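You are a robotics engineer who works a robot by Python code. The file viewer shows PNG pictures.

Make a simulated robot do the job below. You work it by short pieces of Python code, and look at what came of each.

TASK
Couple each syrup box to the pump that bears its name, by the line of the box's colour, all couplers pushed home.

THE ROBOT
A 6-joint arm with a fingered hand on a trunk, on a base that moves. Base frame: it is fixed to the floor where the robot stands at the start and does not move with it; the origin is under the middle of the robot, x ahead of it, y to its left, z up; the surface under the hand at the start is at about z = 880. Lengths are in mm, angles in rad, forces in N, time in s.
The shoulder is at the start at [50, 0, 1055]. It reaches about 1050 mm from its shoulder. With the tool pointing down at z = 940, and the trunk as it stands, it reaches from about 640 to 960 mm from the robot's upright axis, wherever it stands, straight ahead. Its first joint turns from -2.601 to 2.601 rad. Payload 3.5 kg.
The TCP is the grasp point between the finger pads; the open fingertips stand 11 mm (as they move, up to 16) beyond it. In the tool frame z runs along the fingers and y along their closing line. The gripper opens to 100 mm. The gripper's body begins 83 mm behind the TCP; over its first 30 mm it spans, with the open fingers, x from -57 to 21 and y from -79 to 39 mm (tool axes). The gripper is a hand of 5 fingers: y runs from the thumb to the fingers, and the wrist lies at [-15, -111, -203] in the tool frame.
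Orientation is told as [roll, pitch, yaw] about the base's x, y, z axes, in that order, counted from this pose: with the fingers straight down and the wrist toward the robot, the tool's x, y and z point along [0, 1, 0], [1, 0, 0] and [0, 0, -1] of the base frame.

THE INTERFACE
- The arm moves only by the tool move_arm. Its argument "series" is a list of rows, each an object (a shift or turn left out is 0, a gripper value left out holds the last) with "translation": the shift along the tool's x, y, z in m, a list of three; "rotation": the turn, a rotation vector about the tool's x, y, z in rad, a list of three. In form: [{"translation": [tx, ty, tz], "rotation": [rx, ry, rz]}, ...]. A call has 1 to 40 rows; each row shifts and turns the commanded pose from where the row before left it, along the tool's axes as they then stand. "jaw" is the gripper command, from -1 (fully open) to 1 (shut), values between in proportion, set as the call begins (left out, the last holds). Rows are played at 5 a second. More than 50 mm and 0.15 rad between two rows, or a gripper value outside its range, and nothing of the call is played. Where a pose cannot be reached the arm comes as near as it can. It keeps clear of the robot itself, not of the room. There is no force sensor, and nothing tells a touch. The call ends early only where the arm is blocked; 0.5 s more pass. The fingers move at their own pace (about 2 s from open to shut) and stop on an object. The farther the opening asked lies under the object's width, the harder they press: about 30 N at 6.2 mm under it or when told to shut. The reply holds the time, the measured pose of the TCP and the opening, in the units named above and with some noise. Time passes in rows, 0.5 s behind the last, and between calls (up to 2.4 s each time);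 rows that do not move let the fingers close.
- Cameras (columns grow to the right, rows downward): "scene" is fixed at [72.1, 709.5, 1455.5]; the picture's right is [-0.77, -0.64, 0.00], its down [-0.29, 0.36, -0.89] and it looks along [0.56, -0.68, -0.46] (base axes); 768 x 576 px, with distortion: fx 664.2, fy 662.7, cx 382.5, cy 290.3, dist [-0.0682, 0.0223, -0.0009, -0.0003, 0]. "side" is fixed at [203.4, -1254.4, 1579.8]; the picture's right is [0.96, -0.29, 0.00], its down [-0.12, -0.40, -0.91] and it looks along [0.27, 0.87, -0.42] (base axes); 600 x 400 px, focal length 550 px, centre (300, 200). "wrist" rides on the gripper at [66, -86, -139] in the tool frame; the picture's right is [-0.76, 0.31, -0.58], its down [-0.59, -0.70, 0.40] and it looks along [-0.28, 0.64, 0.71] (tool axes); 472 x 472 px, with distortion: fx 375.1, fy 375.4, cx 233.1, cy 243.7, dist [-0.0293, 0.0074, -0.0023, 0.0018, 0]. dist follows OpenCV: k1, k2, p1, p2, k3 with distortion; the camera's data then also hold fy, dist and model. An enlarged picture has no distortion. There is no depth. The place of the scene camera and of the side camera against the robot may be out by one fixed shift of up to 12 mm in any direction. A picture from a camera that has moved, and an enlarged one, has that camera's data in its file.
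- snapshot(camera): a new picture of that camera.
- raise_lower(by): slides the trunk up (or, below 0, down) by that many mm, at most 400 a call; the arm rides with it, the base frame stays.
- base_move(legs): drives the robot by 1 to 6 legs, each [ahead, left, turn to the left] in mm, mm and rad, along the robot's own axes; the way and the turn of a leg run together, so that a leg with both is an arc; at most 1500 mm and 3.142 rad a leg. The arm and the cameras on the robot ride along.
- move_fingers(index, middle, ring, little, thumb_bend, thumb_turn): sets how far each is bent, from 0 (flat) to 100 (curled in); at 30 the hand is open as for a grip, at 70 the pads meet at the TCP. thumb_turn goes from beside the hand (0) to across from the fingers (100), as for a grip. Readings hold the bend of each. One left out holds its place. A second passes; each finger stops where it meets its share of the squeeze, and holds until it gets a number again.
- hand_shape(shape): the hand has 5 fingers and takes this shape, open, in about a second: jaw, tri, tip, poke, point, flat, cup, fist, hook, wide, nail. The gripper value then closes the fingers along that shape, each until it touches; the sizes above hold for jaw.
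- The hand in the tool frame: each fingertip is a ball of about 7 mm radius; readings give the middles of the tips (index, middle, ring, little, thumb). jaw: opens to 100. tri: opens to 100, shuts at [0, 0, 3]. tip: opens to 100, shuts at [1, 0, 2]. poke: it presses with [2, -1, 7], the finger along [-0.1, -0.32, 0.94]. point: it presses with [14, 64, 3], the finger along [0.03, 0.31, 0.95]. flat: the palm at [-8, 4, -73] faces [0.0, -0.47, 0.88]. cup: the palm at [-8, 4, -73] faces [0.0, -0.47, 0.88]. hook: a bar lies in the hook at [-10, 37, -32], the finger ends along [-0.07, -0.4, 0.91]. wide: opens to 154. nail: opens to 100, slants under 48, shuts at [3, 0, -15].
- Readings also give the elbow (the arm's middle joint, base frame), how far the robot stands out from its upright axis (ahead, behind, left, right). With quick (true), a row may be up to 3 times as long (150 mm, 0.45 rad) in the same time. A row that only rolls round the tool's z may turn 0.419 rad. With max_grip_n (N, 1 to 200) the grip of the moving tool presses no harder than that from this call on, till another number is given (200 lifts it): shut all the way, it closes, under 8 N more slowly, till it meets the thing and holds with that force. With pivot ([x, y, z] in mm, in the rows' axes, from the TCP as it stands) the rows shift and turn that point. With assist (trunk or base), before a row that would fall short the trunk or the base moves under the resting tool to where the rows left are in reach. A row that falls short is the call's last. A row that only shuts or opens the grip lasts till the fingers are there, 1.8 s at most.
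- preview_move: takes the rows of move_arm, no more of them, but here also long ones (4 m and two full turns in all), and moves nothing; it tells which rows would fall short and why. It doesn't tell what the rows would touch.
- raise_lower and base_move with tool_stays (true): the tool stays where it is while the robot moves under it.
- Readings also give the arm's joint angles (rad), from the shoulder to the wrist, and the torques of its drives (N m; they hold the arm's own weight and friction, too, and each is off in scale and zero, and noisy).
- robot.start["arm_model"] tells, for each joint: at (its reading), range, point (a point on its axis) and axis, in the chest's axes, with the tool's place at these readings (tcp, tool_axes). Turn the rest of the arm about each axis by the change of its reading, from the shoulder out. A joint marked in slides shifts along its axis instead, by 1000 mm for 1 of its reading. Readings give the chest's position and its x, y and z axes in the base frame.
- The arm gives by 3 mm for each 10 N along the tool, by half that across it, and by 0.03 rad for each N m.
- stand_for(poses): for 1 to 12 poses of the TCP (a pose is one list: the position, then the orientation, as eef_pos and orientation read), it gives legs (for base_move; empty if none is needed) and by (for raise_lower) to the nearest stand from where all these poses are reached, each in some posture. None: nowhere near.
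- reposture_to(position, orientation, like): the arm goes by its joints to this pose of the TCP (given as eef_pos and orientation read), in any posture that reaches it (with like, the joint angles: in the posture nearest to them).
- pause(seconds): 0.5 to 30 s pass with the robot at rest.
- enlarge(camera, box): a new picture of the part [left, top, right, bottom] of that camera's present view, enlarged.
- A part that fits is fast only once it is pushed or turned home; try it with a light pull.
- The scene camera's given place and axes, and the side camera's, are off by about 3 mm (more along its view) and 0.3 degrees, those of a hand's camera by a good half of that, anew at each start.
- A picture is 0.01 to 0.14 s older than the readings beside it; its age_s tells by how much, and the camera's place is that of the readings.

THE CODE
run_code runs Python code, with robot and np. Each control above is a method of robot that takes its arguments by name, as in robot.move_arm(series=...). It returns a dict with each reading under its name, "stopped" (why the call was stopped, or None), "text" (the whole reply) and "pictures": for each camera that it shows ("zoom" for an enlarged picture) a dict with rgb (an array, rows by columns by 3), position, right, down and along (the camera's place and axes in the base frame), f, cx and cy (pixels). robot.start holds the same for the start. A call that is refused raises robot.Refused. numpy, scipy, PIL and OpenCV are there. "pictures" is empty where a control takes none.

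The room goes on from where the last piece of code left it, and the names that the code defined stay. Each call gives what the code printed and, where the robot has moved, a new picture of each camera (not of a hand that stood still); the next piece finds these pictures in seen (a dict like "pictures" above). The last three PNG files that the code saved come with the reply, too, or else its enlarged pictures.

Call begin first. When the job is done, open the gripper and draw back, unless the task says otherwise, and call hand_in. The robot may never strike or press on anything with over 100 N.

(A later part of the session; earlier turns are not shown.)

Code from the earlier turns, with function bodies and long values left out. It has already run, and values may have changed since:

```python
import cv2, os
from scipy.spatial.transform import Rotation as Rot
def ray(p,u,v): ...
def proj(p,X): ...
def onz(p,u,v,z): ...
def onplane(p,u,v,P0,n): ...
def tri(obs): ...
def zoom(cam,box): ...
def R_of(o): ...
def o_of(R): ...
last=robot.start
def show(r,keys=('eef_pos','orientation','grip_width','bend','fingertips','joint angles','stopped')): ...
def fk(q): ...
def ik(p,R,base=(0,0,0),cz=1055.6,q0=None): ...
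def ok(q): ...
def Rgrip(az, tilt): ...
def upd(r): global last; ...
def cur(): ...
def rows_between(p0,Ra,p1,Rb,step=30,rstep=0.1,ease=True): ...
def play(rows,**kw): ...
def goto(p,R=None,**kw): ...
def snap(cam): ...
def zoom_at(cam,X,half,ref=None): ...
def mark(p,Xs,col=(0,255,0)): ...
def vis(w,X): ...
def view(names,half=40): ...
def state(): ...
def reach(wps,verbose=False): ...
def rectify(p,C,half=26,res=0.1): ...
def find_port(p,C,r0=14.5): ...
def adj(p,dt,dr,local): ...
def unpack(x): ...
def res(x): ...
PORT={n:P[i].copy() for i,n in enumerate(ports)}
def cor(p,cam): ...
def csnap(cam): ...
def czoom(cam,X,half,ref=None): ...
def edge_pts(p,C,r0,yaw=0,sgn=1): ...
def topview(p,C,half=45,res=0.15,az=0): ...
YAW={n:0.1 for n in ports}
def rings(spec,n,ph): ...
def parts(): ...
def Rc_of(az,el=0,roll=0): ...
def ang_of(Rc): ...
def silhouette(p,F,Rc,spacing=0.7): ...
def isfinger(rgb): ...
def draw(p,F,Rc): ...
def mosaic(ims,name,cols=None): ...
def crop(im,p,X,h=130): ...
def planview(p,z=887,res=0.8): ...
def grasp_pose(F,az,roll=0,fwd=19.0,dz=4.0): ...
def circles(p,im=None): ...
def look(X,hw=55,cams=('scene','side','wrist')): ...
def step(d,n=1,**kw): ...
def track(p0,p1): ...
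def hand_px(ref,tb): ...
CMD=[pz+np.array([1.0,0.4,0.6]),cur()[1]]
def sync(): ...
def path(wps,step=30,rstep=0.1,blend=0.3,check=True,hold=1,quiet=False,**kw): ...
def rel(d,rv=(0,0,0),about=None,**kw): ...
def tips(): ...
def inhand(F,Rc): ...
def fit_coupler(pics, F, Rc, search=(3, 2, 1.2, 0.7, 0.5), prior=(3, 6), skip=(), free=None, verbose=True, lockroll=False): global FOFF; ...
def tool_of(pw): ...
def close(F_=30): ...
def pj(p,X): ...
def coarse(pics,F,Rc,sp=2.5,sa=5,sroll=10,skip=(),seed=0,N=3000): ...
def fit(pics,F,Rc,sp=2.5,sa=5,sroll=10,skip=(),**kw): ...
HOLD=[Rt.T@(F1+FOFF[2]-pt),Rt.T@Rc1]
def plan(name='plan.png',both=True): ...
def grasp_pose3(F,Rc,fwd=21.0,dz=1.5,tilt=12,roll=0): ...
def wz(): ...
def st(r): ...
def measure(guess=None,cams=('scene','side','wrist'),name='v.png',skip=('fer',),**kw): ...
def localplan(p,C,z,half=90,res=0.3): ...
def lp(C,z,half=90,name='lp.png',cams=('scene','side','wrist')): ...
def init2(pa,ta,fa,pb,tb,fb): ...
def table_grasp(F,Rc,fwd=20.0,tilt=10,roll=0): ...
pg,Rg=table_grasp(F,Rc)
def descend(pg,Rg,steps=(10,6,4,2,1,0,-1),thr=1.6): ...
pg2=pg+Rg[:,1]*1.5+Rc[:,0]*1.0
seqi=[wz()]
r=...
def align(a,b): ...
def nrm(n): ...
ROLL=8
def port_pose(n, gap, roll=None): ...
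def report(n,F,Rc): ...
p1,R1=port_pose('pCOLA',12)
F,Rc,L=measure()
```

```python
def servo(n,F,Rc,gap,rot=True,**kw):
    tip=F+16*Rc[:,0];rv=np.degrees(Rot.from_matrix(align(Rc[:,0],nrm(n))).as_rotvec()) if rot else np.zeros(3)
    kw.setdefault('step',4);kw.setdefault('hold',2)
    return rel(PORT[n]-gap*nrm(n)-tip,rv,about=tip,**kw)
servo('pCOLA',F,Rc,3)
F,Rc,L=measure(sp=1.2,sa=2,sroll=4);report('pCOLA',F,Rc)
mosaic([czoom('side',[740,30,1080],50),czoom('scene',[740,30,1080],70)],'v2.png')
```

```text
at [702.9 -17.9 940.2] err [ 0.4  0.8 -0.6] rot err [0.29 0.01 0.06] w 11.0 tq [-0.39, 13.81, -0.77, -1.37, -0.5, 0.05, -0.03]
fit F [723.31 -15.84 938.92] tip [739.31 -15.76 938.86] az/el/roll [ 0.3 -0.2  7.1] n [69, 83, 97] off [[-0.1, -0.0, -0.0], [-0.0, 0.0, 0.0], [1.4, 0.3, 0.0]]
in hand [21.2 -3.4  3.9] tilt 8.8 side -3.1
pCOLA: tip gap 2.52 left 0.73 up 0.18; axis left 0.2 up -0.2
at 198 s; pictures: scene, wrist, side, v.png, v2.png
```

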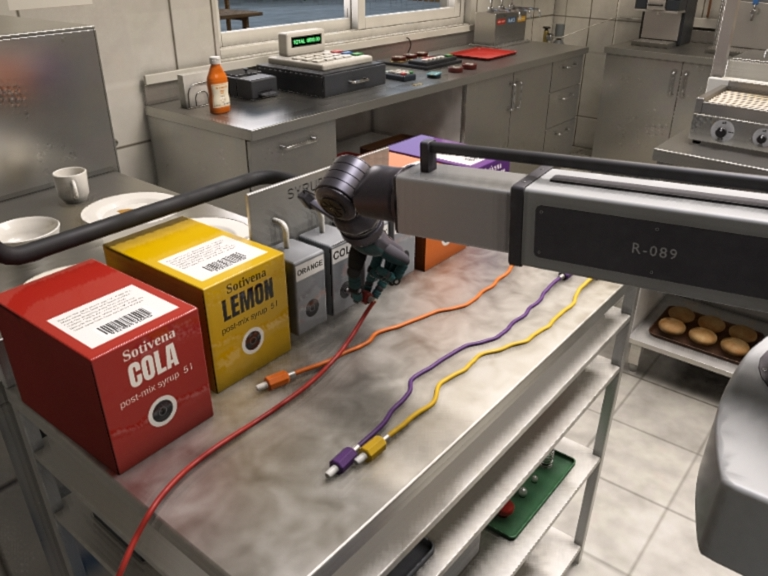

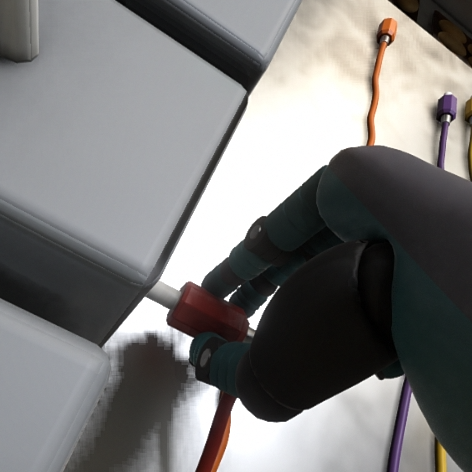

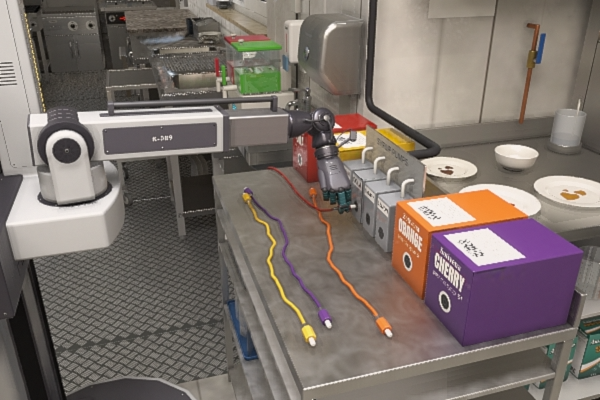

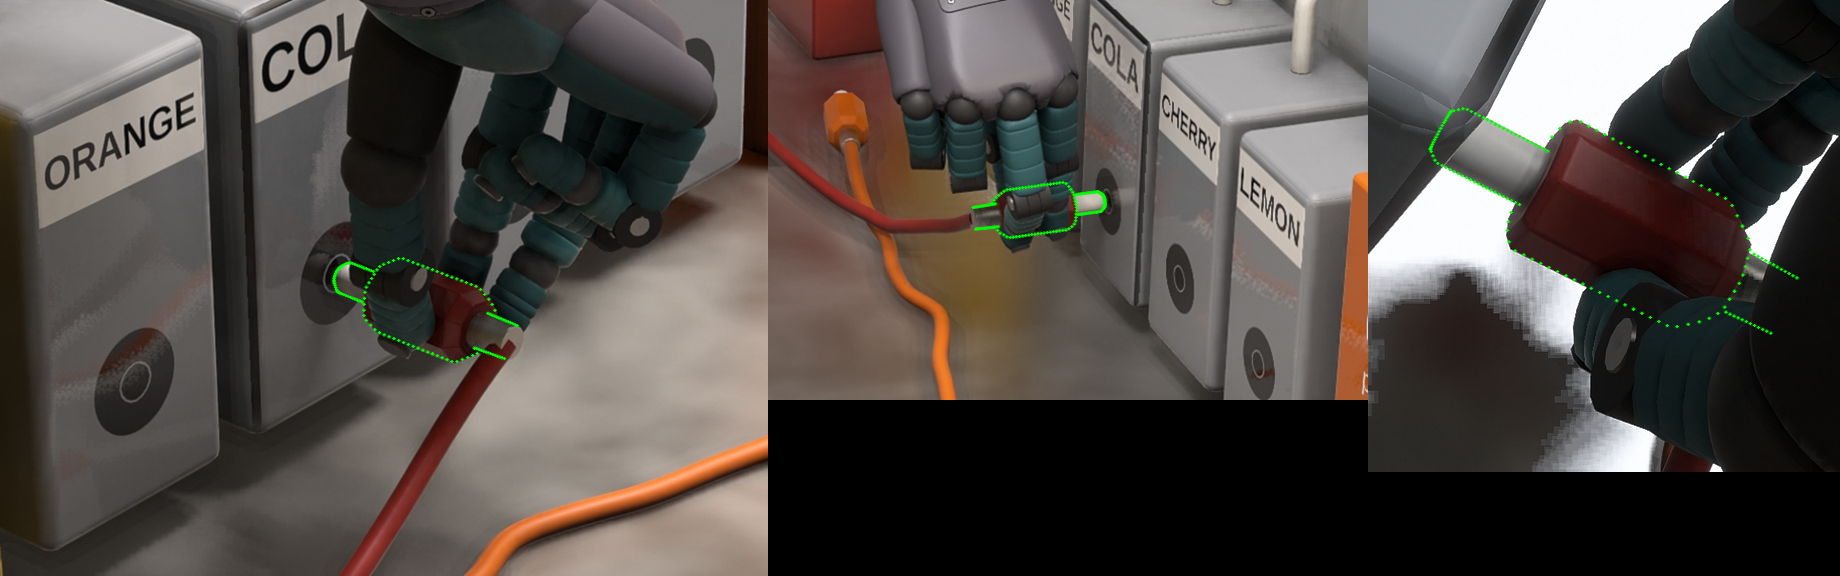

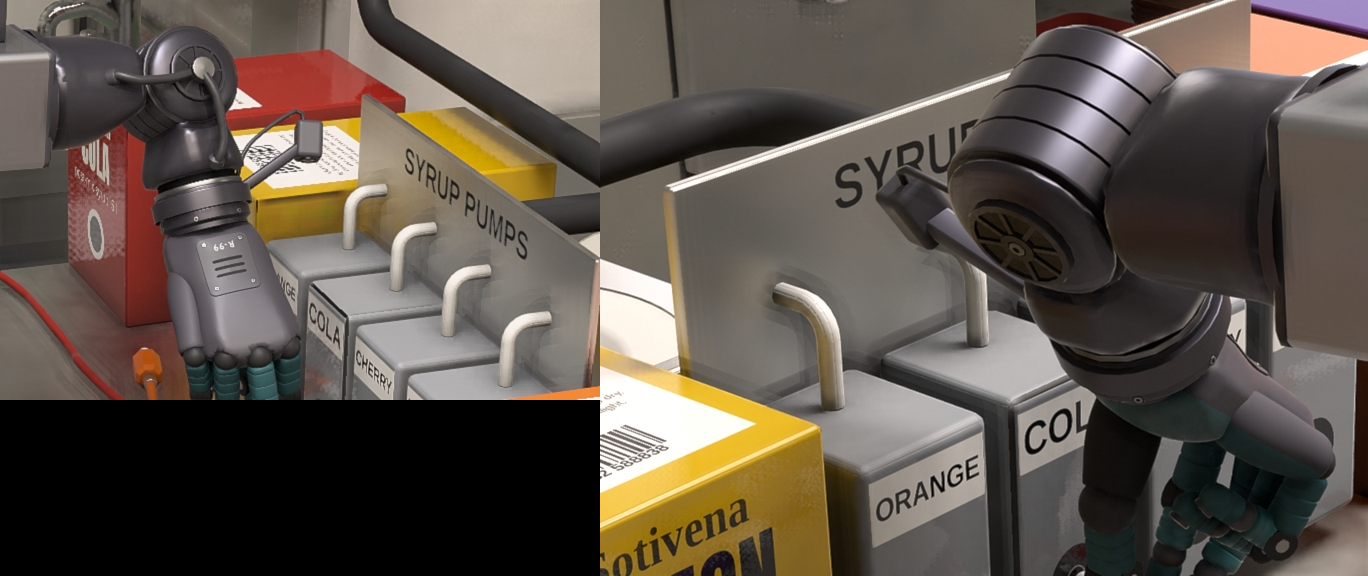

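```python
def force(t0):
    q=np.array(last['joint angles']);p,R=fk(q);J=[]
    for i in [0,1,3,4,5,6]:
        d=q.copy();d[i]+=1e-4;J.append((fk(d)[0]-p)/1e-4/1000)
    J=np.array(J);dt=(np.array(last['joint torques'])-t0)[[0,1,3,4,5,6]];W=1/np.array([.4,.5,3,.08,.1,.08])
    f=np.linalg.lstsq(J*W[:,None],dt*W,rcond=None)[0]
    return Rot.from_euler('z',state()[0][2]).as_matrix()@f   # force that the hand exerts
def tq0(n=4):
    T=[]
    for i in range(n): T.append(upd(robot.pause(seconds=0.5))['joint torques'])
    return np.mean(T,0)
def sidecrop(n,cam='side'):
    X=PORT[n]-18*nrm(n);z=czoom(cam,X,33 if cam=='side' else 48);h=70 if cam=='side' else 140
    u,v=proj(z,X);u=int(u);v=int(v);im=z['rgb'][max(0,v-h):v+h,max(0,u-h):u+h]
    return cv2.resize(im,(350,350),interpolation=cv2.INTER_CUBIC)
n='pCOLA'
servo(n,F,Rc,1.5,rot=False)
T0=tq0();ims=[];ims2=[]
for k in range(4):
    rel(3*nrm(n),step=1.5,hold=2,quiet=True);f_=force(T0)
    print(k,last['eef_pos'],(cur()[0]-CMD[0]).round(1),last['joint torques'],'F',f_.round(1),last['grip_width']);ims.append(sidecrop(n));ims2.append(sidecrop(n,'scene'))
    if np.linalg.norm(f_)>8: break
mosaic(ims+ims2,'v.png',len(ims))
```

```text
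at [703.4 -19.2 940.8] err [-0.1  0.2  0.2] rot err [0.29 0.01 0.06] w 11.1 tq [-0.02, 13.65, -1.25, -1.82, -0.48, -0.01, 0.13]
0 [704.9, -18.9, 939.9] [-1.6  0.5 -0.7] [-0.02, 13.65, -0.95, -1.56, -0.54, -0.04, 0.02] F [-0.2 -0.4 -0.1] 11.4
1 [707.8, -17.8, 940.8] [-1.7  1.6  0.2] [-0.69, 14.4, -1.33, -0.72, -0.6, 0.12, 0.18] F [0.4 0.  1.1] 11.3
2 [709.5, -17.6, 940.7] [-3.   1.8  0.1] [-0.52, 14.68, -0.79, 2.14, -0.64, 0.72, 0.14] F [ 3.1 -0.1  0.4] 11.6
3 [713.4, -19.2, 941.0] [-2.1  0.2  0.4] [0.04, 14.58, -0.94, 1.41, -0.79, 0.68, 0.13] F [ 3.  -0.9  0.3] 11.4
at 207 s; pictures: scene, wrist, side, v.png
```

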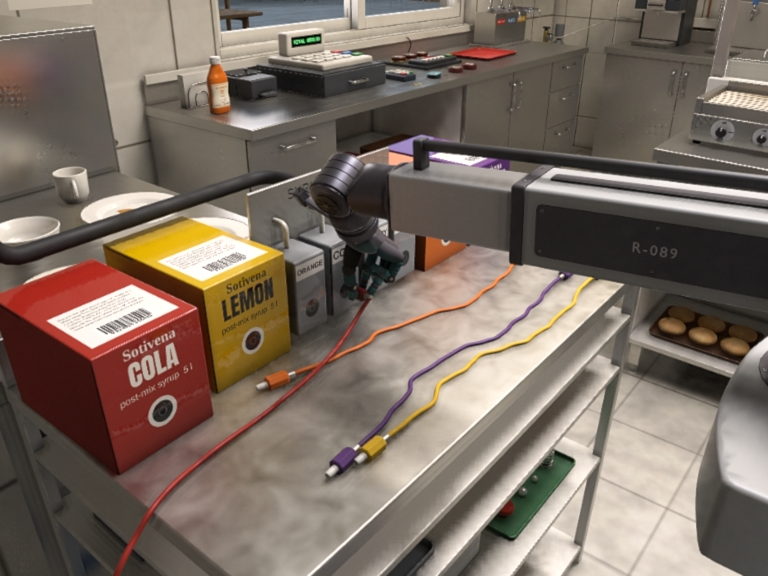

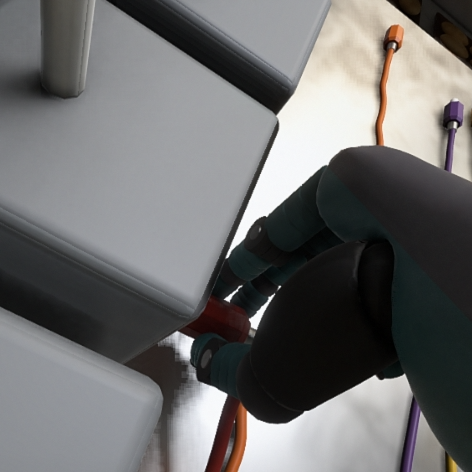

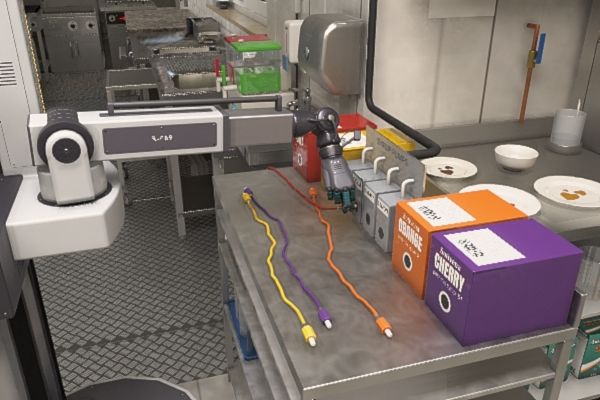

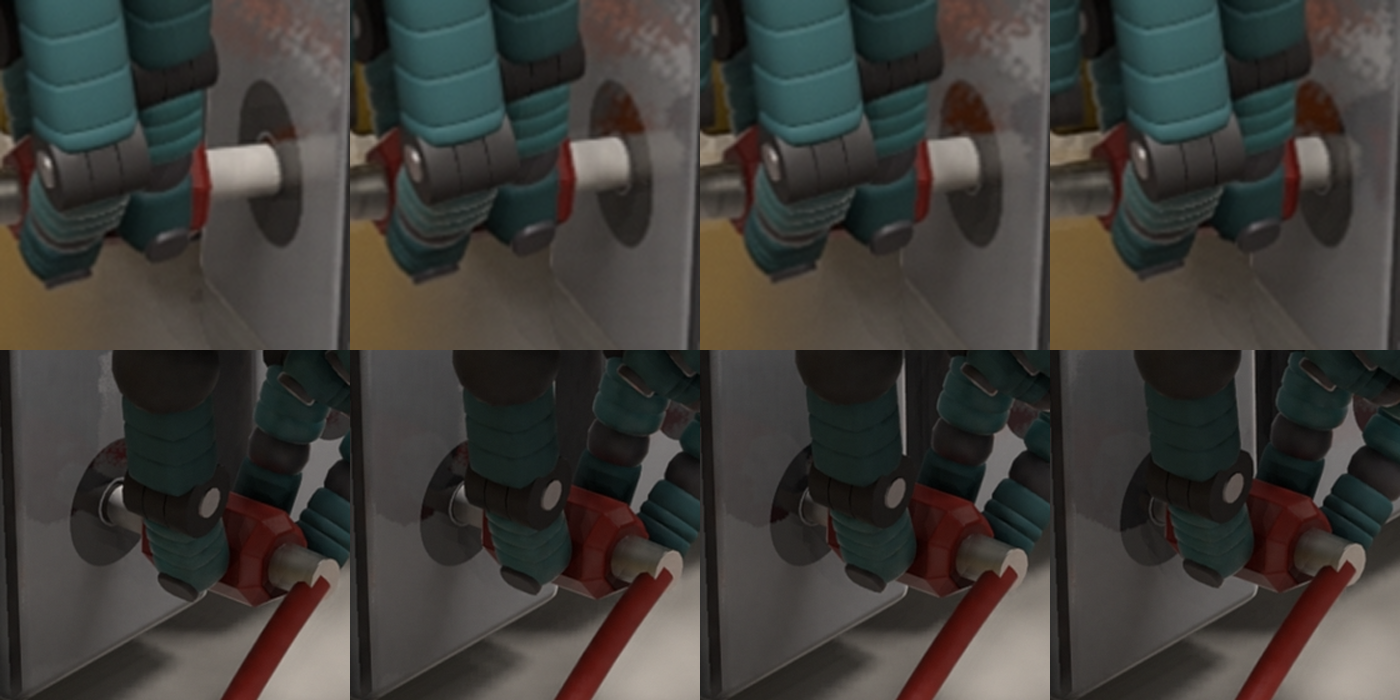

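```python
def push(n,steps,fmax=12,T=None):
    ims=[];ims2=[]
    for s_ in steps:
        rel(s_*nrm(n),step=1.5,hold=2,quiet=True);f_=force(T0)
        print(s_,last['eef_pos'],(cur()[0]-CMD[0]).round(1),'F',f_.round(1),last['grip_width']);ims.append(sidecrop(n));ims2.append(sidecrop(n,'scene'))
        if np.linalg.norm(f_)>fmax: break
    ims=ims[-5:];ims2=ims2[-5:]
    mosaic(ims+ims2,'v.png',len(ims))
push(n,[2]*7,11)
```

```text
2 [715.1, -20.4, 940.3] [-2.4 -1.  -0.3] F [ 4.6 -1.1  0.1] 11.6
2 [716.1, -19.4, 940.0] [-3.4  0.  -0.6] F [ 6.5 -0.7 -0.6] 11.6
2 [717.0, -21.1, 939.4] [-4.5 -1.7 -1.2] F [ 8.3 -0.8  0.2] 11.5
2 [718.3, -18.8, 940.7] [-5.2  0.6  0.1] F [11.1 -0.8  1.5] 13.9
at 212 s; pictures: scene, wrist, side, v.png
```

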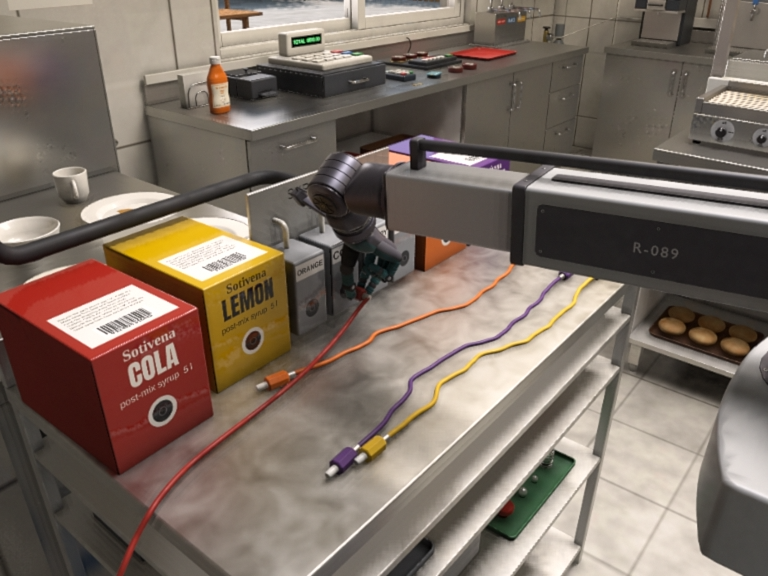

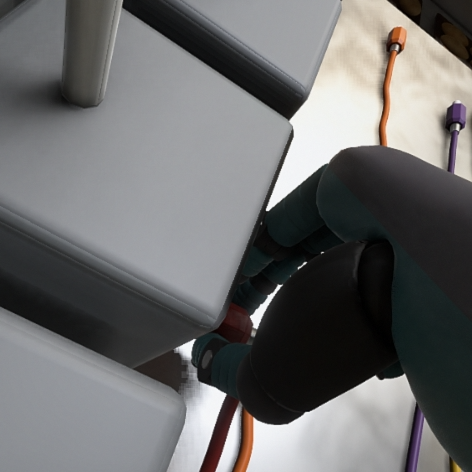

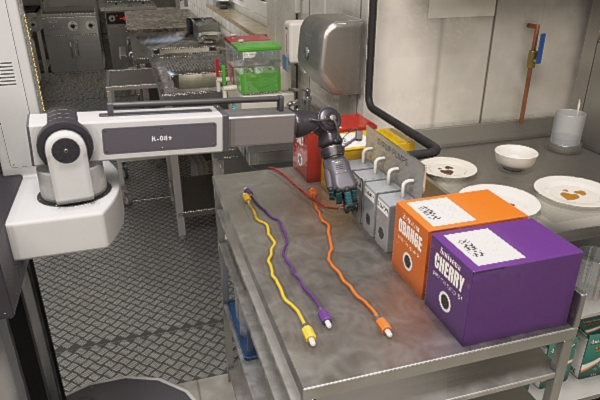

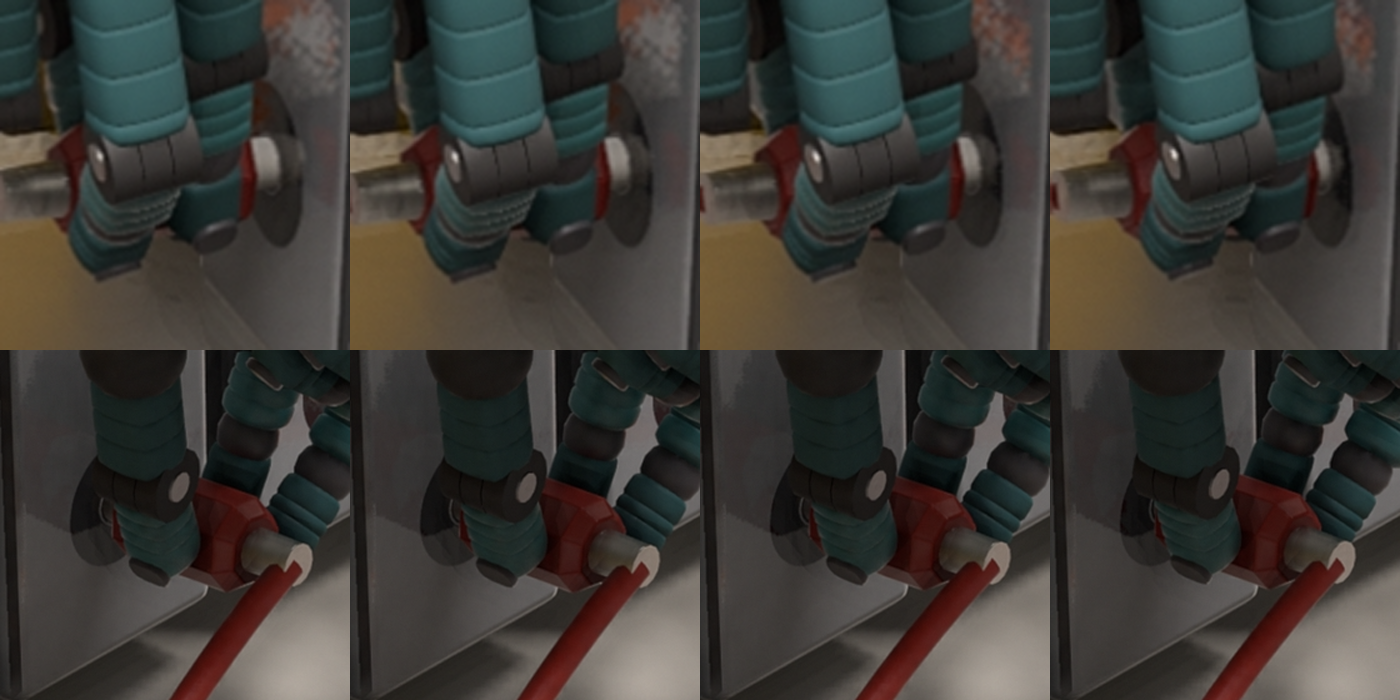

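```python
def depth(n,name='v.png',guess=5):
    X=PORT[n]-18*nrm(n);L=[czoom('scene',X,48),czoom('side',X,33)]
    out=[]
    F=PORT[n]-guess*nrm(n)
    F,Rc,ims=fit(L,F,Rc_of(YAW[n],0,8),sp=2,sa=2,sroll=15,skip=('stem',))
    print('body to face',round(float((PORT[n]-F)@nrm(n)),2))
    mosaic(ims+L,name,2);return F,Rc
st(last)
depth(n)
```

```text
212.1 w 13.9 [[7.5, 12.3, 3.1], [-7.1, 13.1, 4.3]] [-1.5, -17.3, 3.1] [67.0, 65.0, 100.0, 100.0, 65.0, 100.0]
fit F [737.13 -17.71 939.13] tip [753.13 -17.72 938.85] az/el/roll [-0.  -1.   7.5] n [52, 56] off [[-0.1, -0.0, -0.1], [0.1, 0.0, 0.1]]
body to face 4.7
at 212 s; pictures: v.png
```

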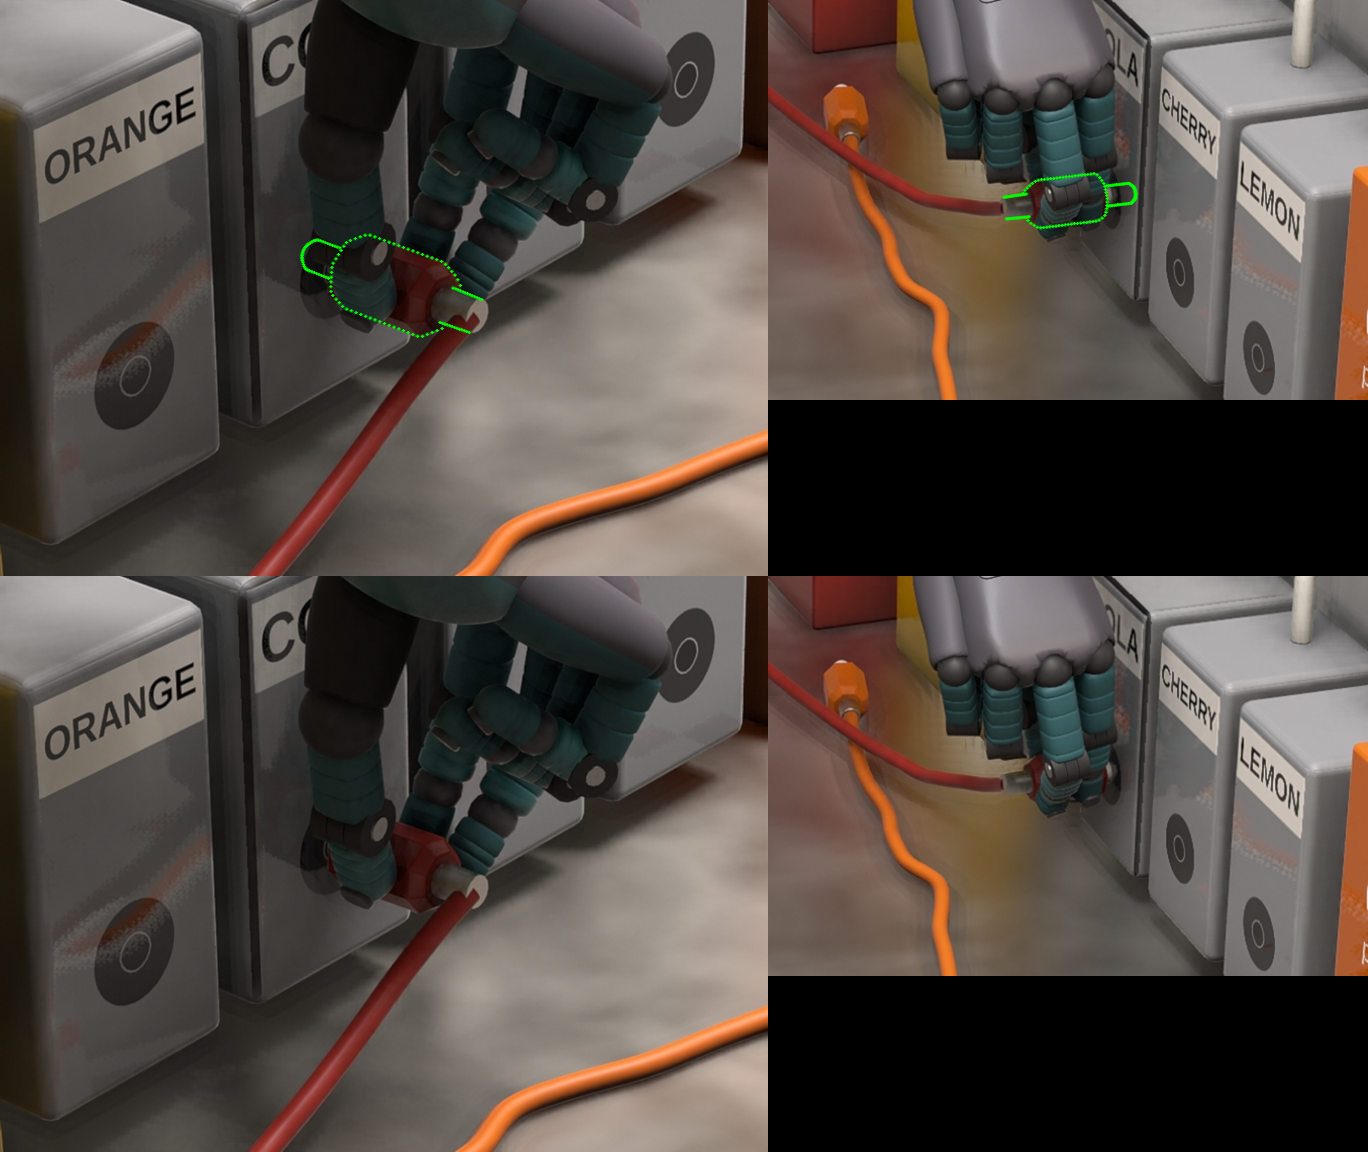

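```python
r=upd(robot.move_arm(series=[{}]*3,jaw=1,max_grip_n=24));st(r);print(force(T0))
push(n,[1.5]*5,19)
st(last)
```

```text
213.0 w 12.2 [[6.4, 12.1, 2.9], [-9.9, 12.9, 4.2]] [-0.3, -17.2, 2.5] [66.0, 65.0, 100.0, 100.0, 65.0, 100.0]
[ 7.801 -2.918 -1.404]
1.5 [719.1, -19.5, 939.8] [-5.9 -0.1 -0.8] F [12.8 -2.9 -1.7] 12.1
1.5 [721.7, -18.0, 939.6] [-4.8  1.4 -1. ] F [10.1 -2.7 -0.1] 11.8
1.5 [722.3, -18.7, 940.5] [-5.7  0.7 -0.1] F [11.1 -3.5 -0.5] 11.8
1.5 [722.8, -18.8, 940.3] [-6.7  0.6 -0.3] F [14.1 -3.8  0.4] 11.8
1.5 [724.4, -18.9, 939.5] [-6.6  0.5 -1.1] F [14.  -2.6  1.6] 11.7
216.8 w 11.7 [[6.4, 12.1, 2.9], [-10.2, 14.1, 3.9]] [-3.3, -16.7, 2.2] [66.0, 65.0, 100.0, 100.0, 65.0, 100.0]
at 217 s; pictures: scene, wrist, side, v.png
```

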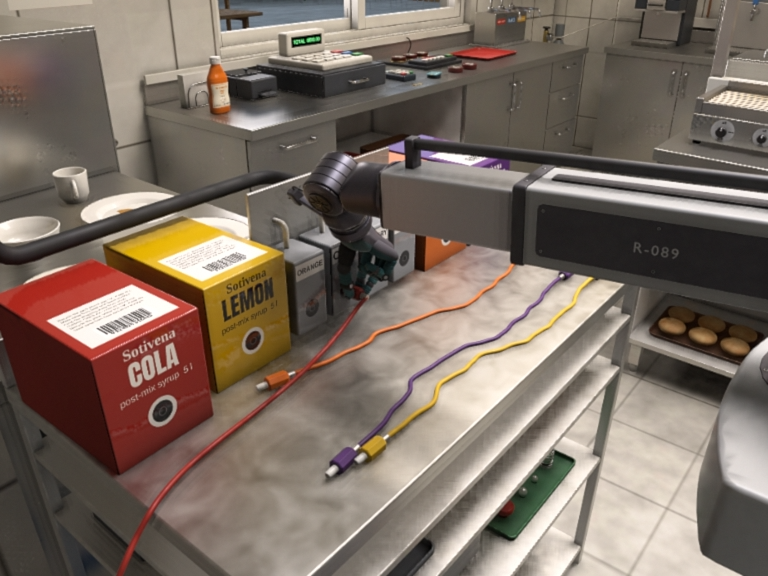

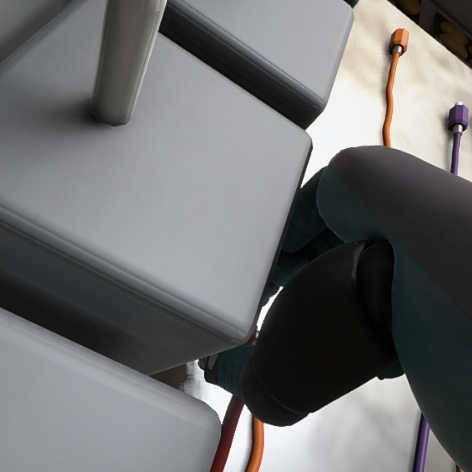

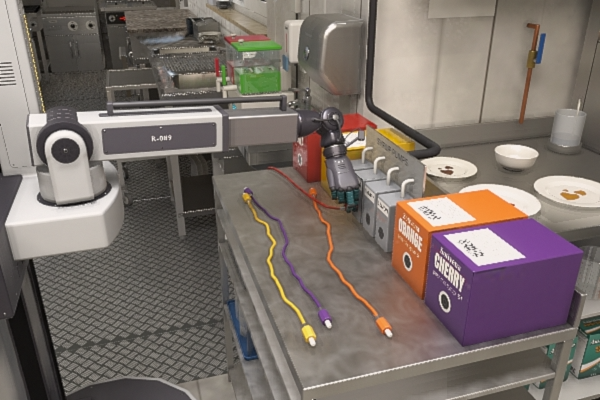

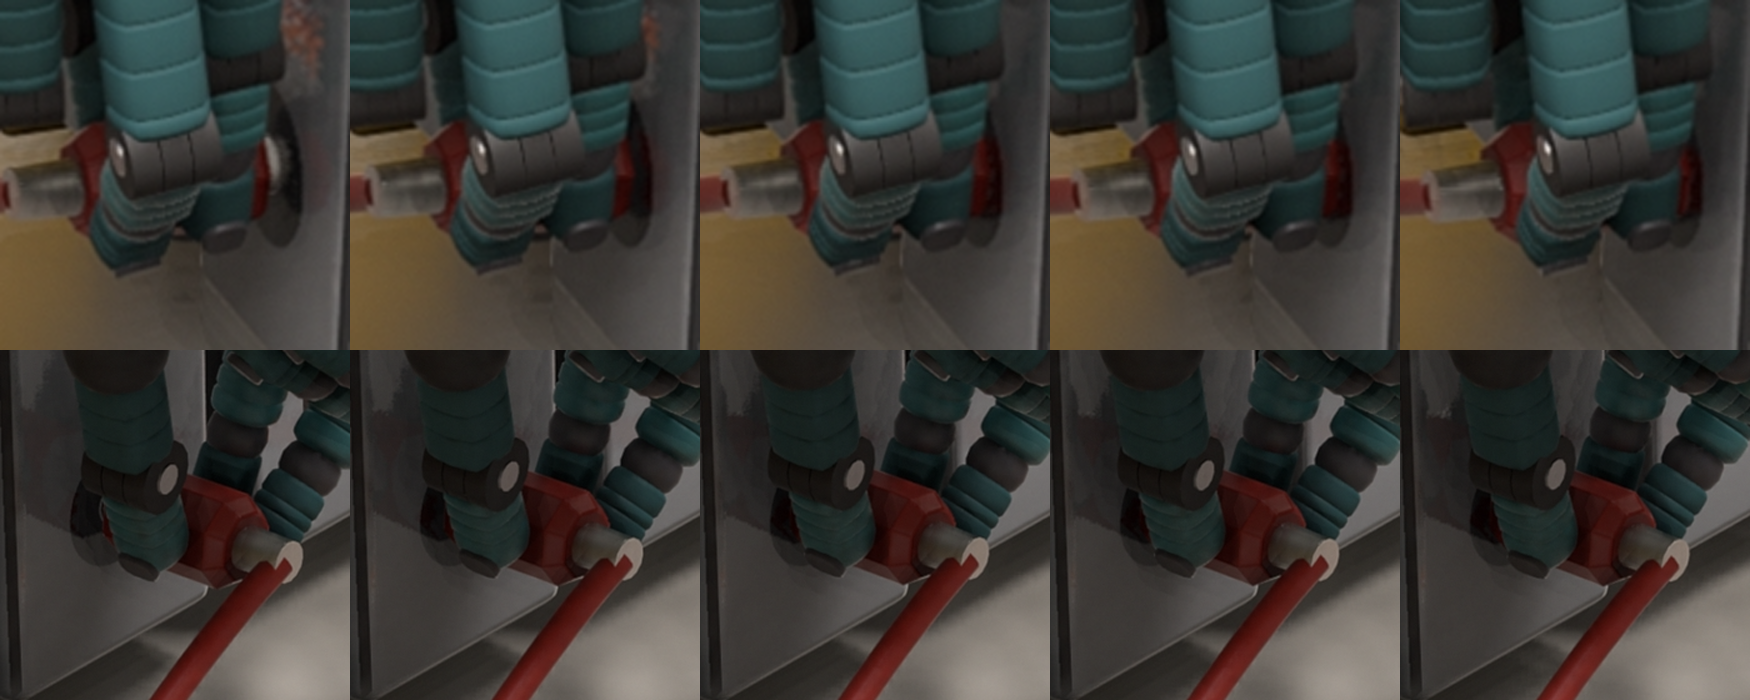

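```python
depth(n,'v2.png',0.5)
push(n,[-2,-2,-2,-1.5],25)
```

```text
fit F [741.54 -17.91 938.69] tip [757.54 -18.09 938.59] az/el/roll [-0.6 -0.4 11.3] n [52, 59] off [[-0.1, -0.0, -0.0], [0.0, 0.0, 0.0]]
body to face 0.3
-2 [725.8, -18.7, 939.4] [-3.2  0.7 -1.2] F [ 6.5 -1.9  0.1] 12.0
-2 [724.1, -19.8, 939.6] [-2.9 -0.4 -1. ] F [ 6.6 -2.6  1.7] 12.0
-2 [724.4, -19.5, 939.5] [-0.6 -0.1 -1.1] F [-0.7 -2.5  0.4] 12.0
-1.5 [722.5, -18.9, 940.2] [-1.   0.5 -0.4] F [ 2.1 -3.4  0.9] 12.7
at 223 s; pictures: scene, wrist, side, v2.png, v.png
```

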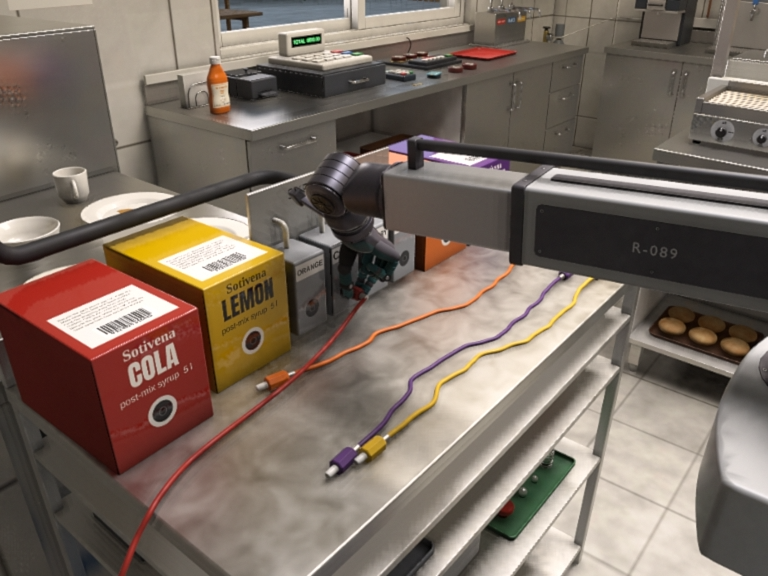

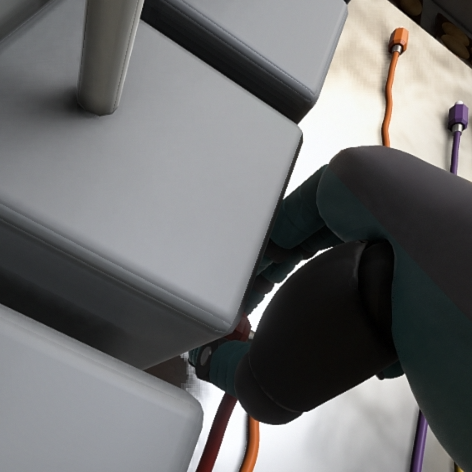

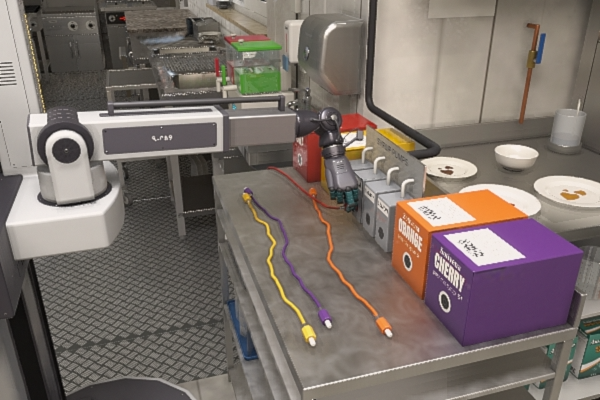

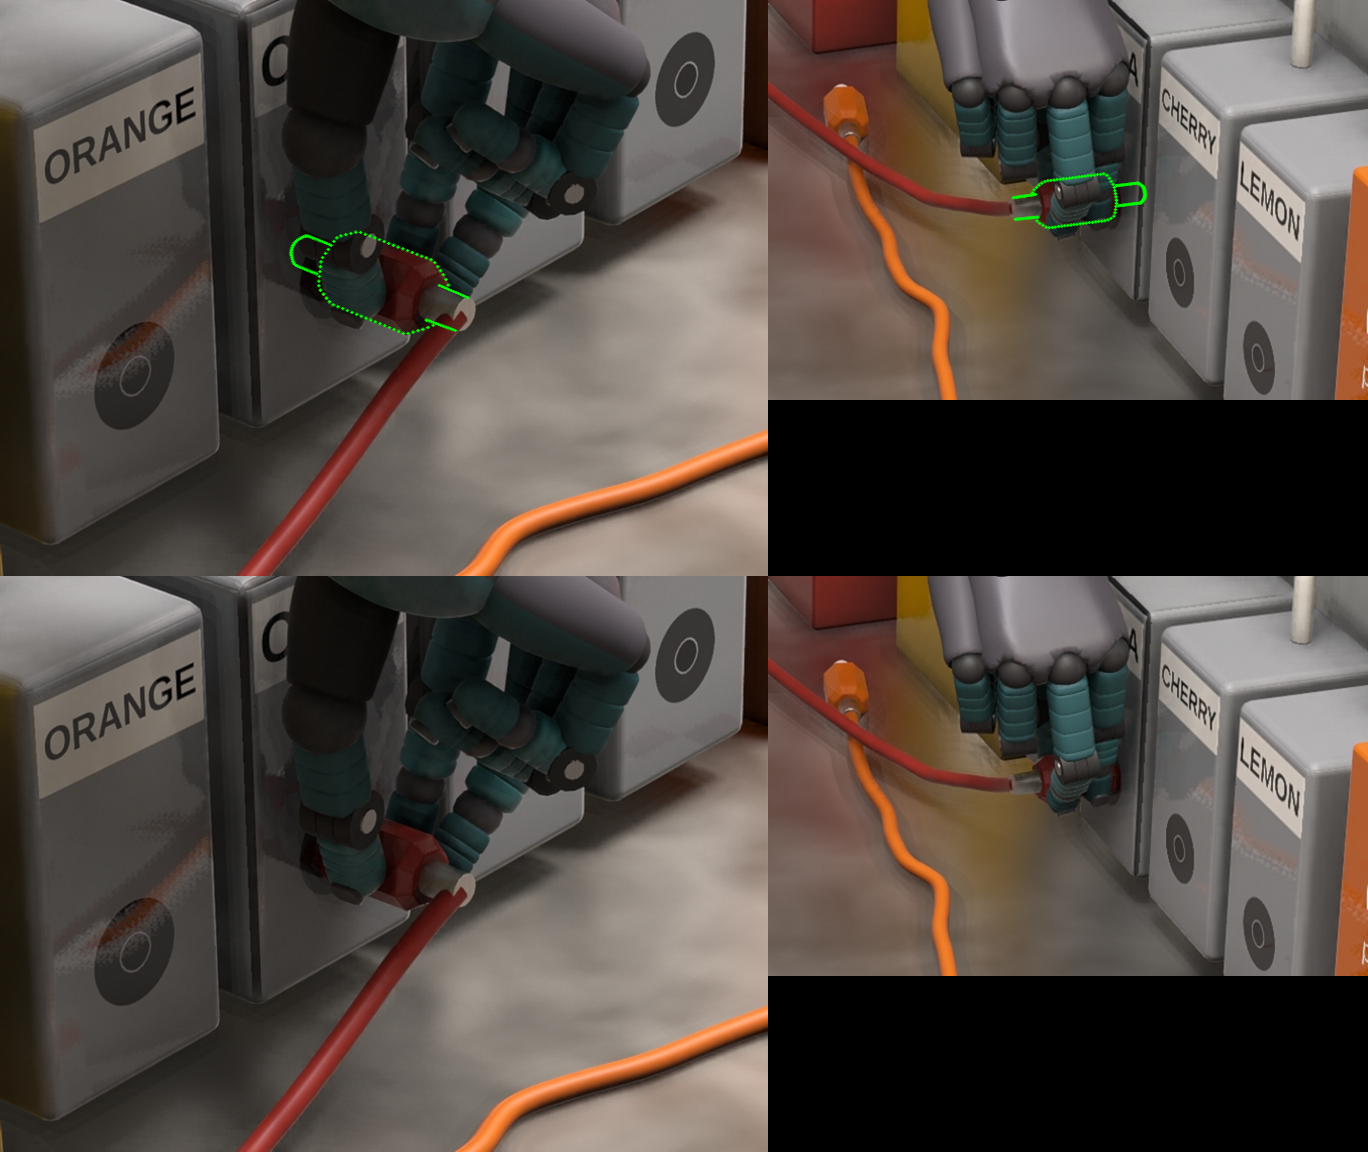

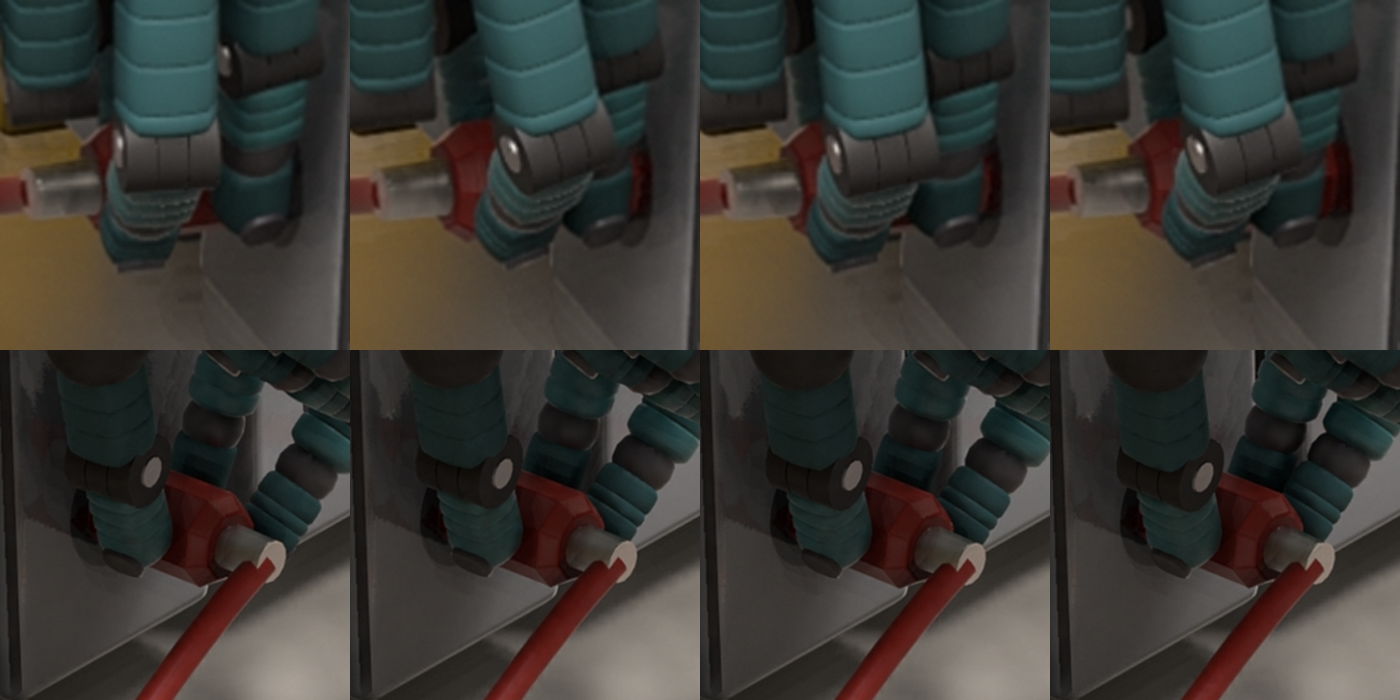

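```python
r=upd(robot.move_arm(series=[{}]*3,jaw=1,max_grip_n=15));st(r);print(force(T0))
push(n,[-1.5,-1.5,-1.0],5)
depth(n,'v2.png',0.5)
```

```text
224.8 w 11.1 [[7.8, 10.9, 3.4], [-9.5, 11.6, 4.0]] [-0.1, -17.6, 3.4] [66.0, 66.0, 100.0, 100.0, 62.0, 100.0]
[ 1.492 -3.04   0.67 ]
-1.5 [722.0, -19.3, 939.9] [ 0.   0.1 -0.7] F [-0.5 -2.5 -0.4] 10.6
-1.5 [720.7, -19.0, 939.1] [ 0.2  0.4 -1.5] F [-4.3 -2.4  0.4] 10.5
-1.0 [720.4, -19.0, 939.0] [ 0.9  0.4 -1.6] F [-5.6 -2.1 -0.3] 10.5
fit F [741.23 -16.87 938.83] tip [757.23 -17.17 938.98] az/el/roll [-1.1  0.5 11.3] n [48, 60] off [[-0.1, -0.0, -0.1], [0.1, 0.0, 0.1]]
body to face 0.6
at 227 s; pictures: scene, wrist, side, v.png, v2.png
```

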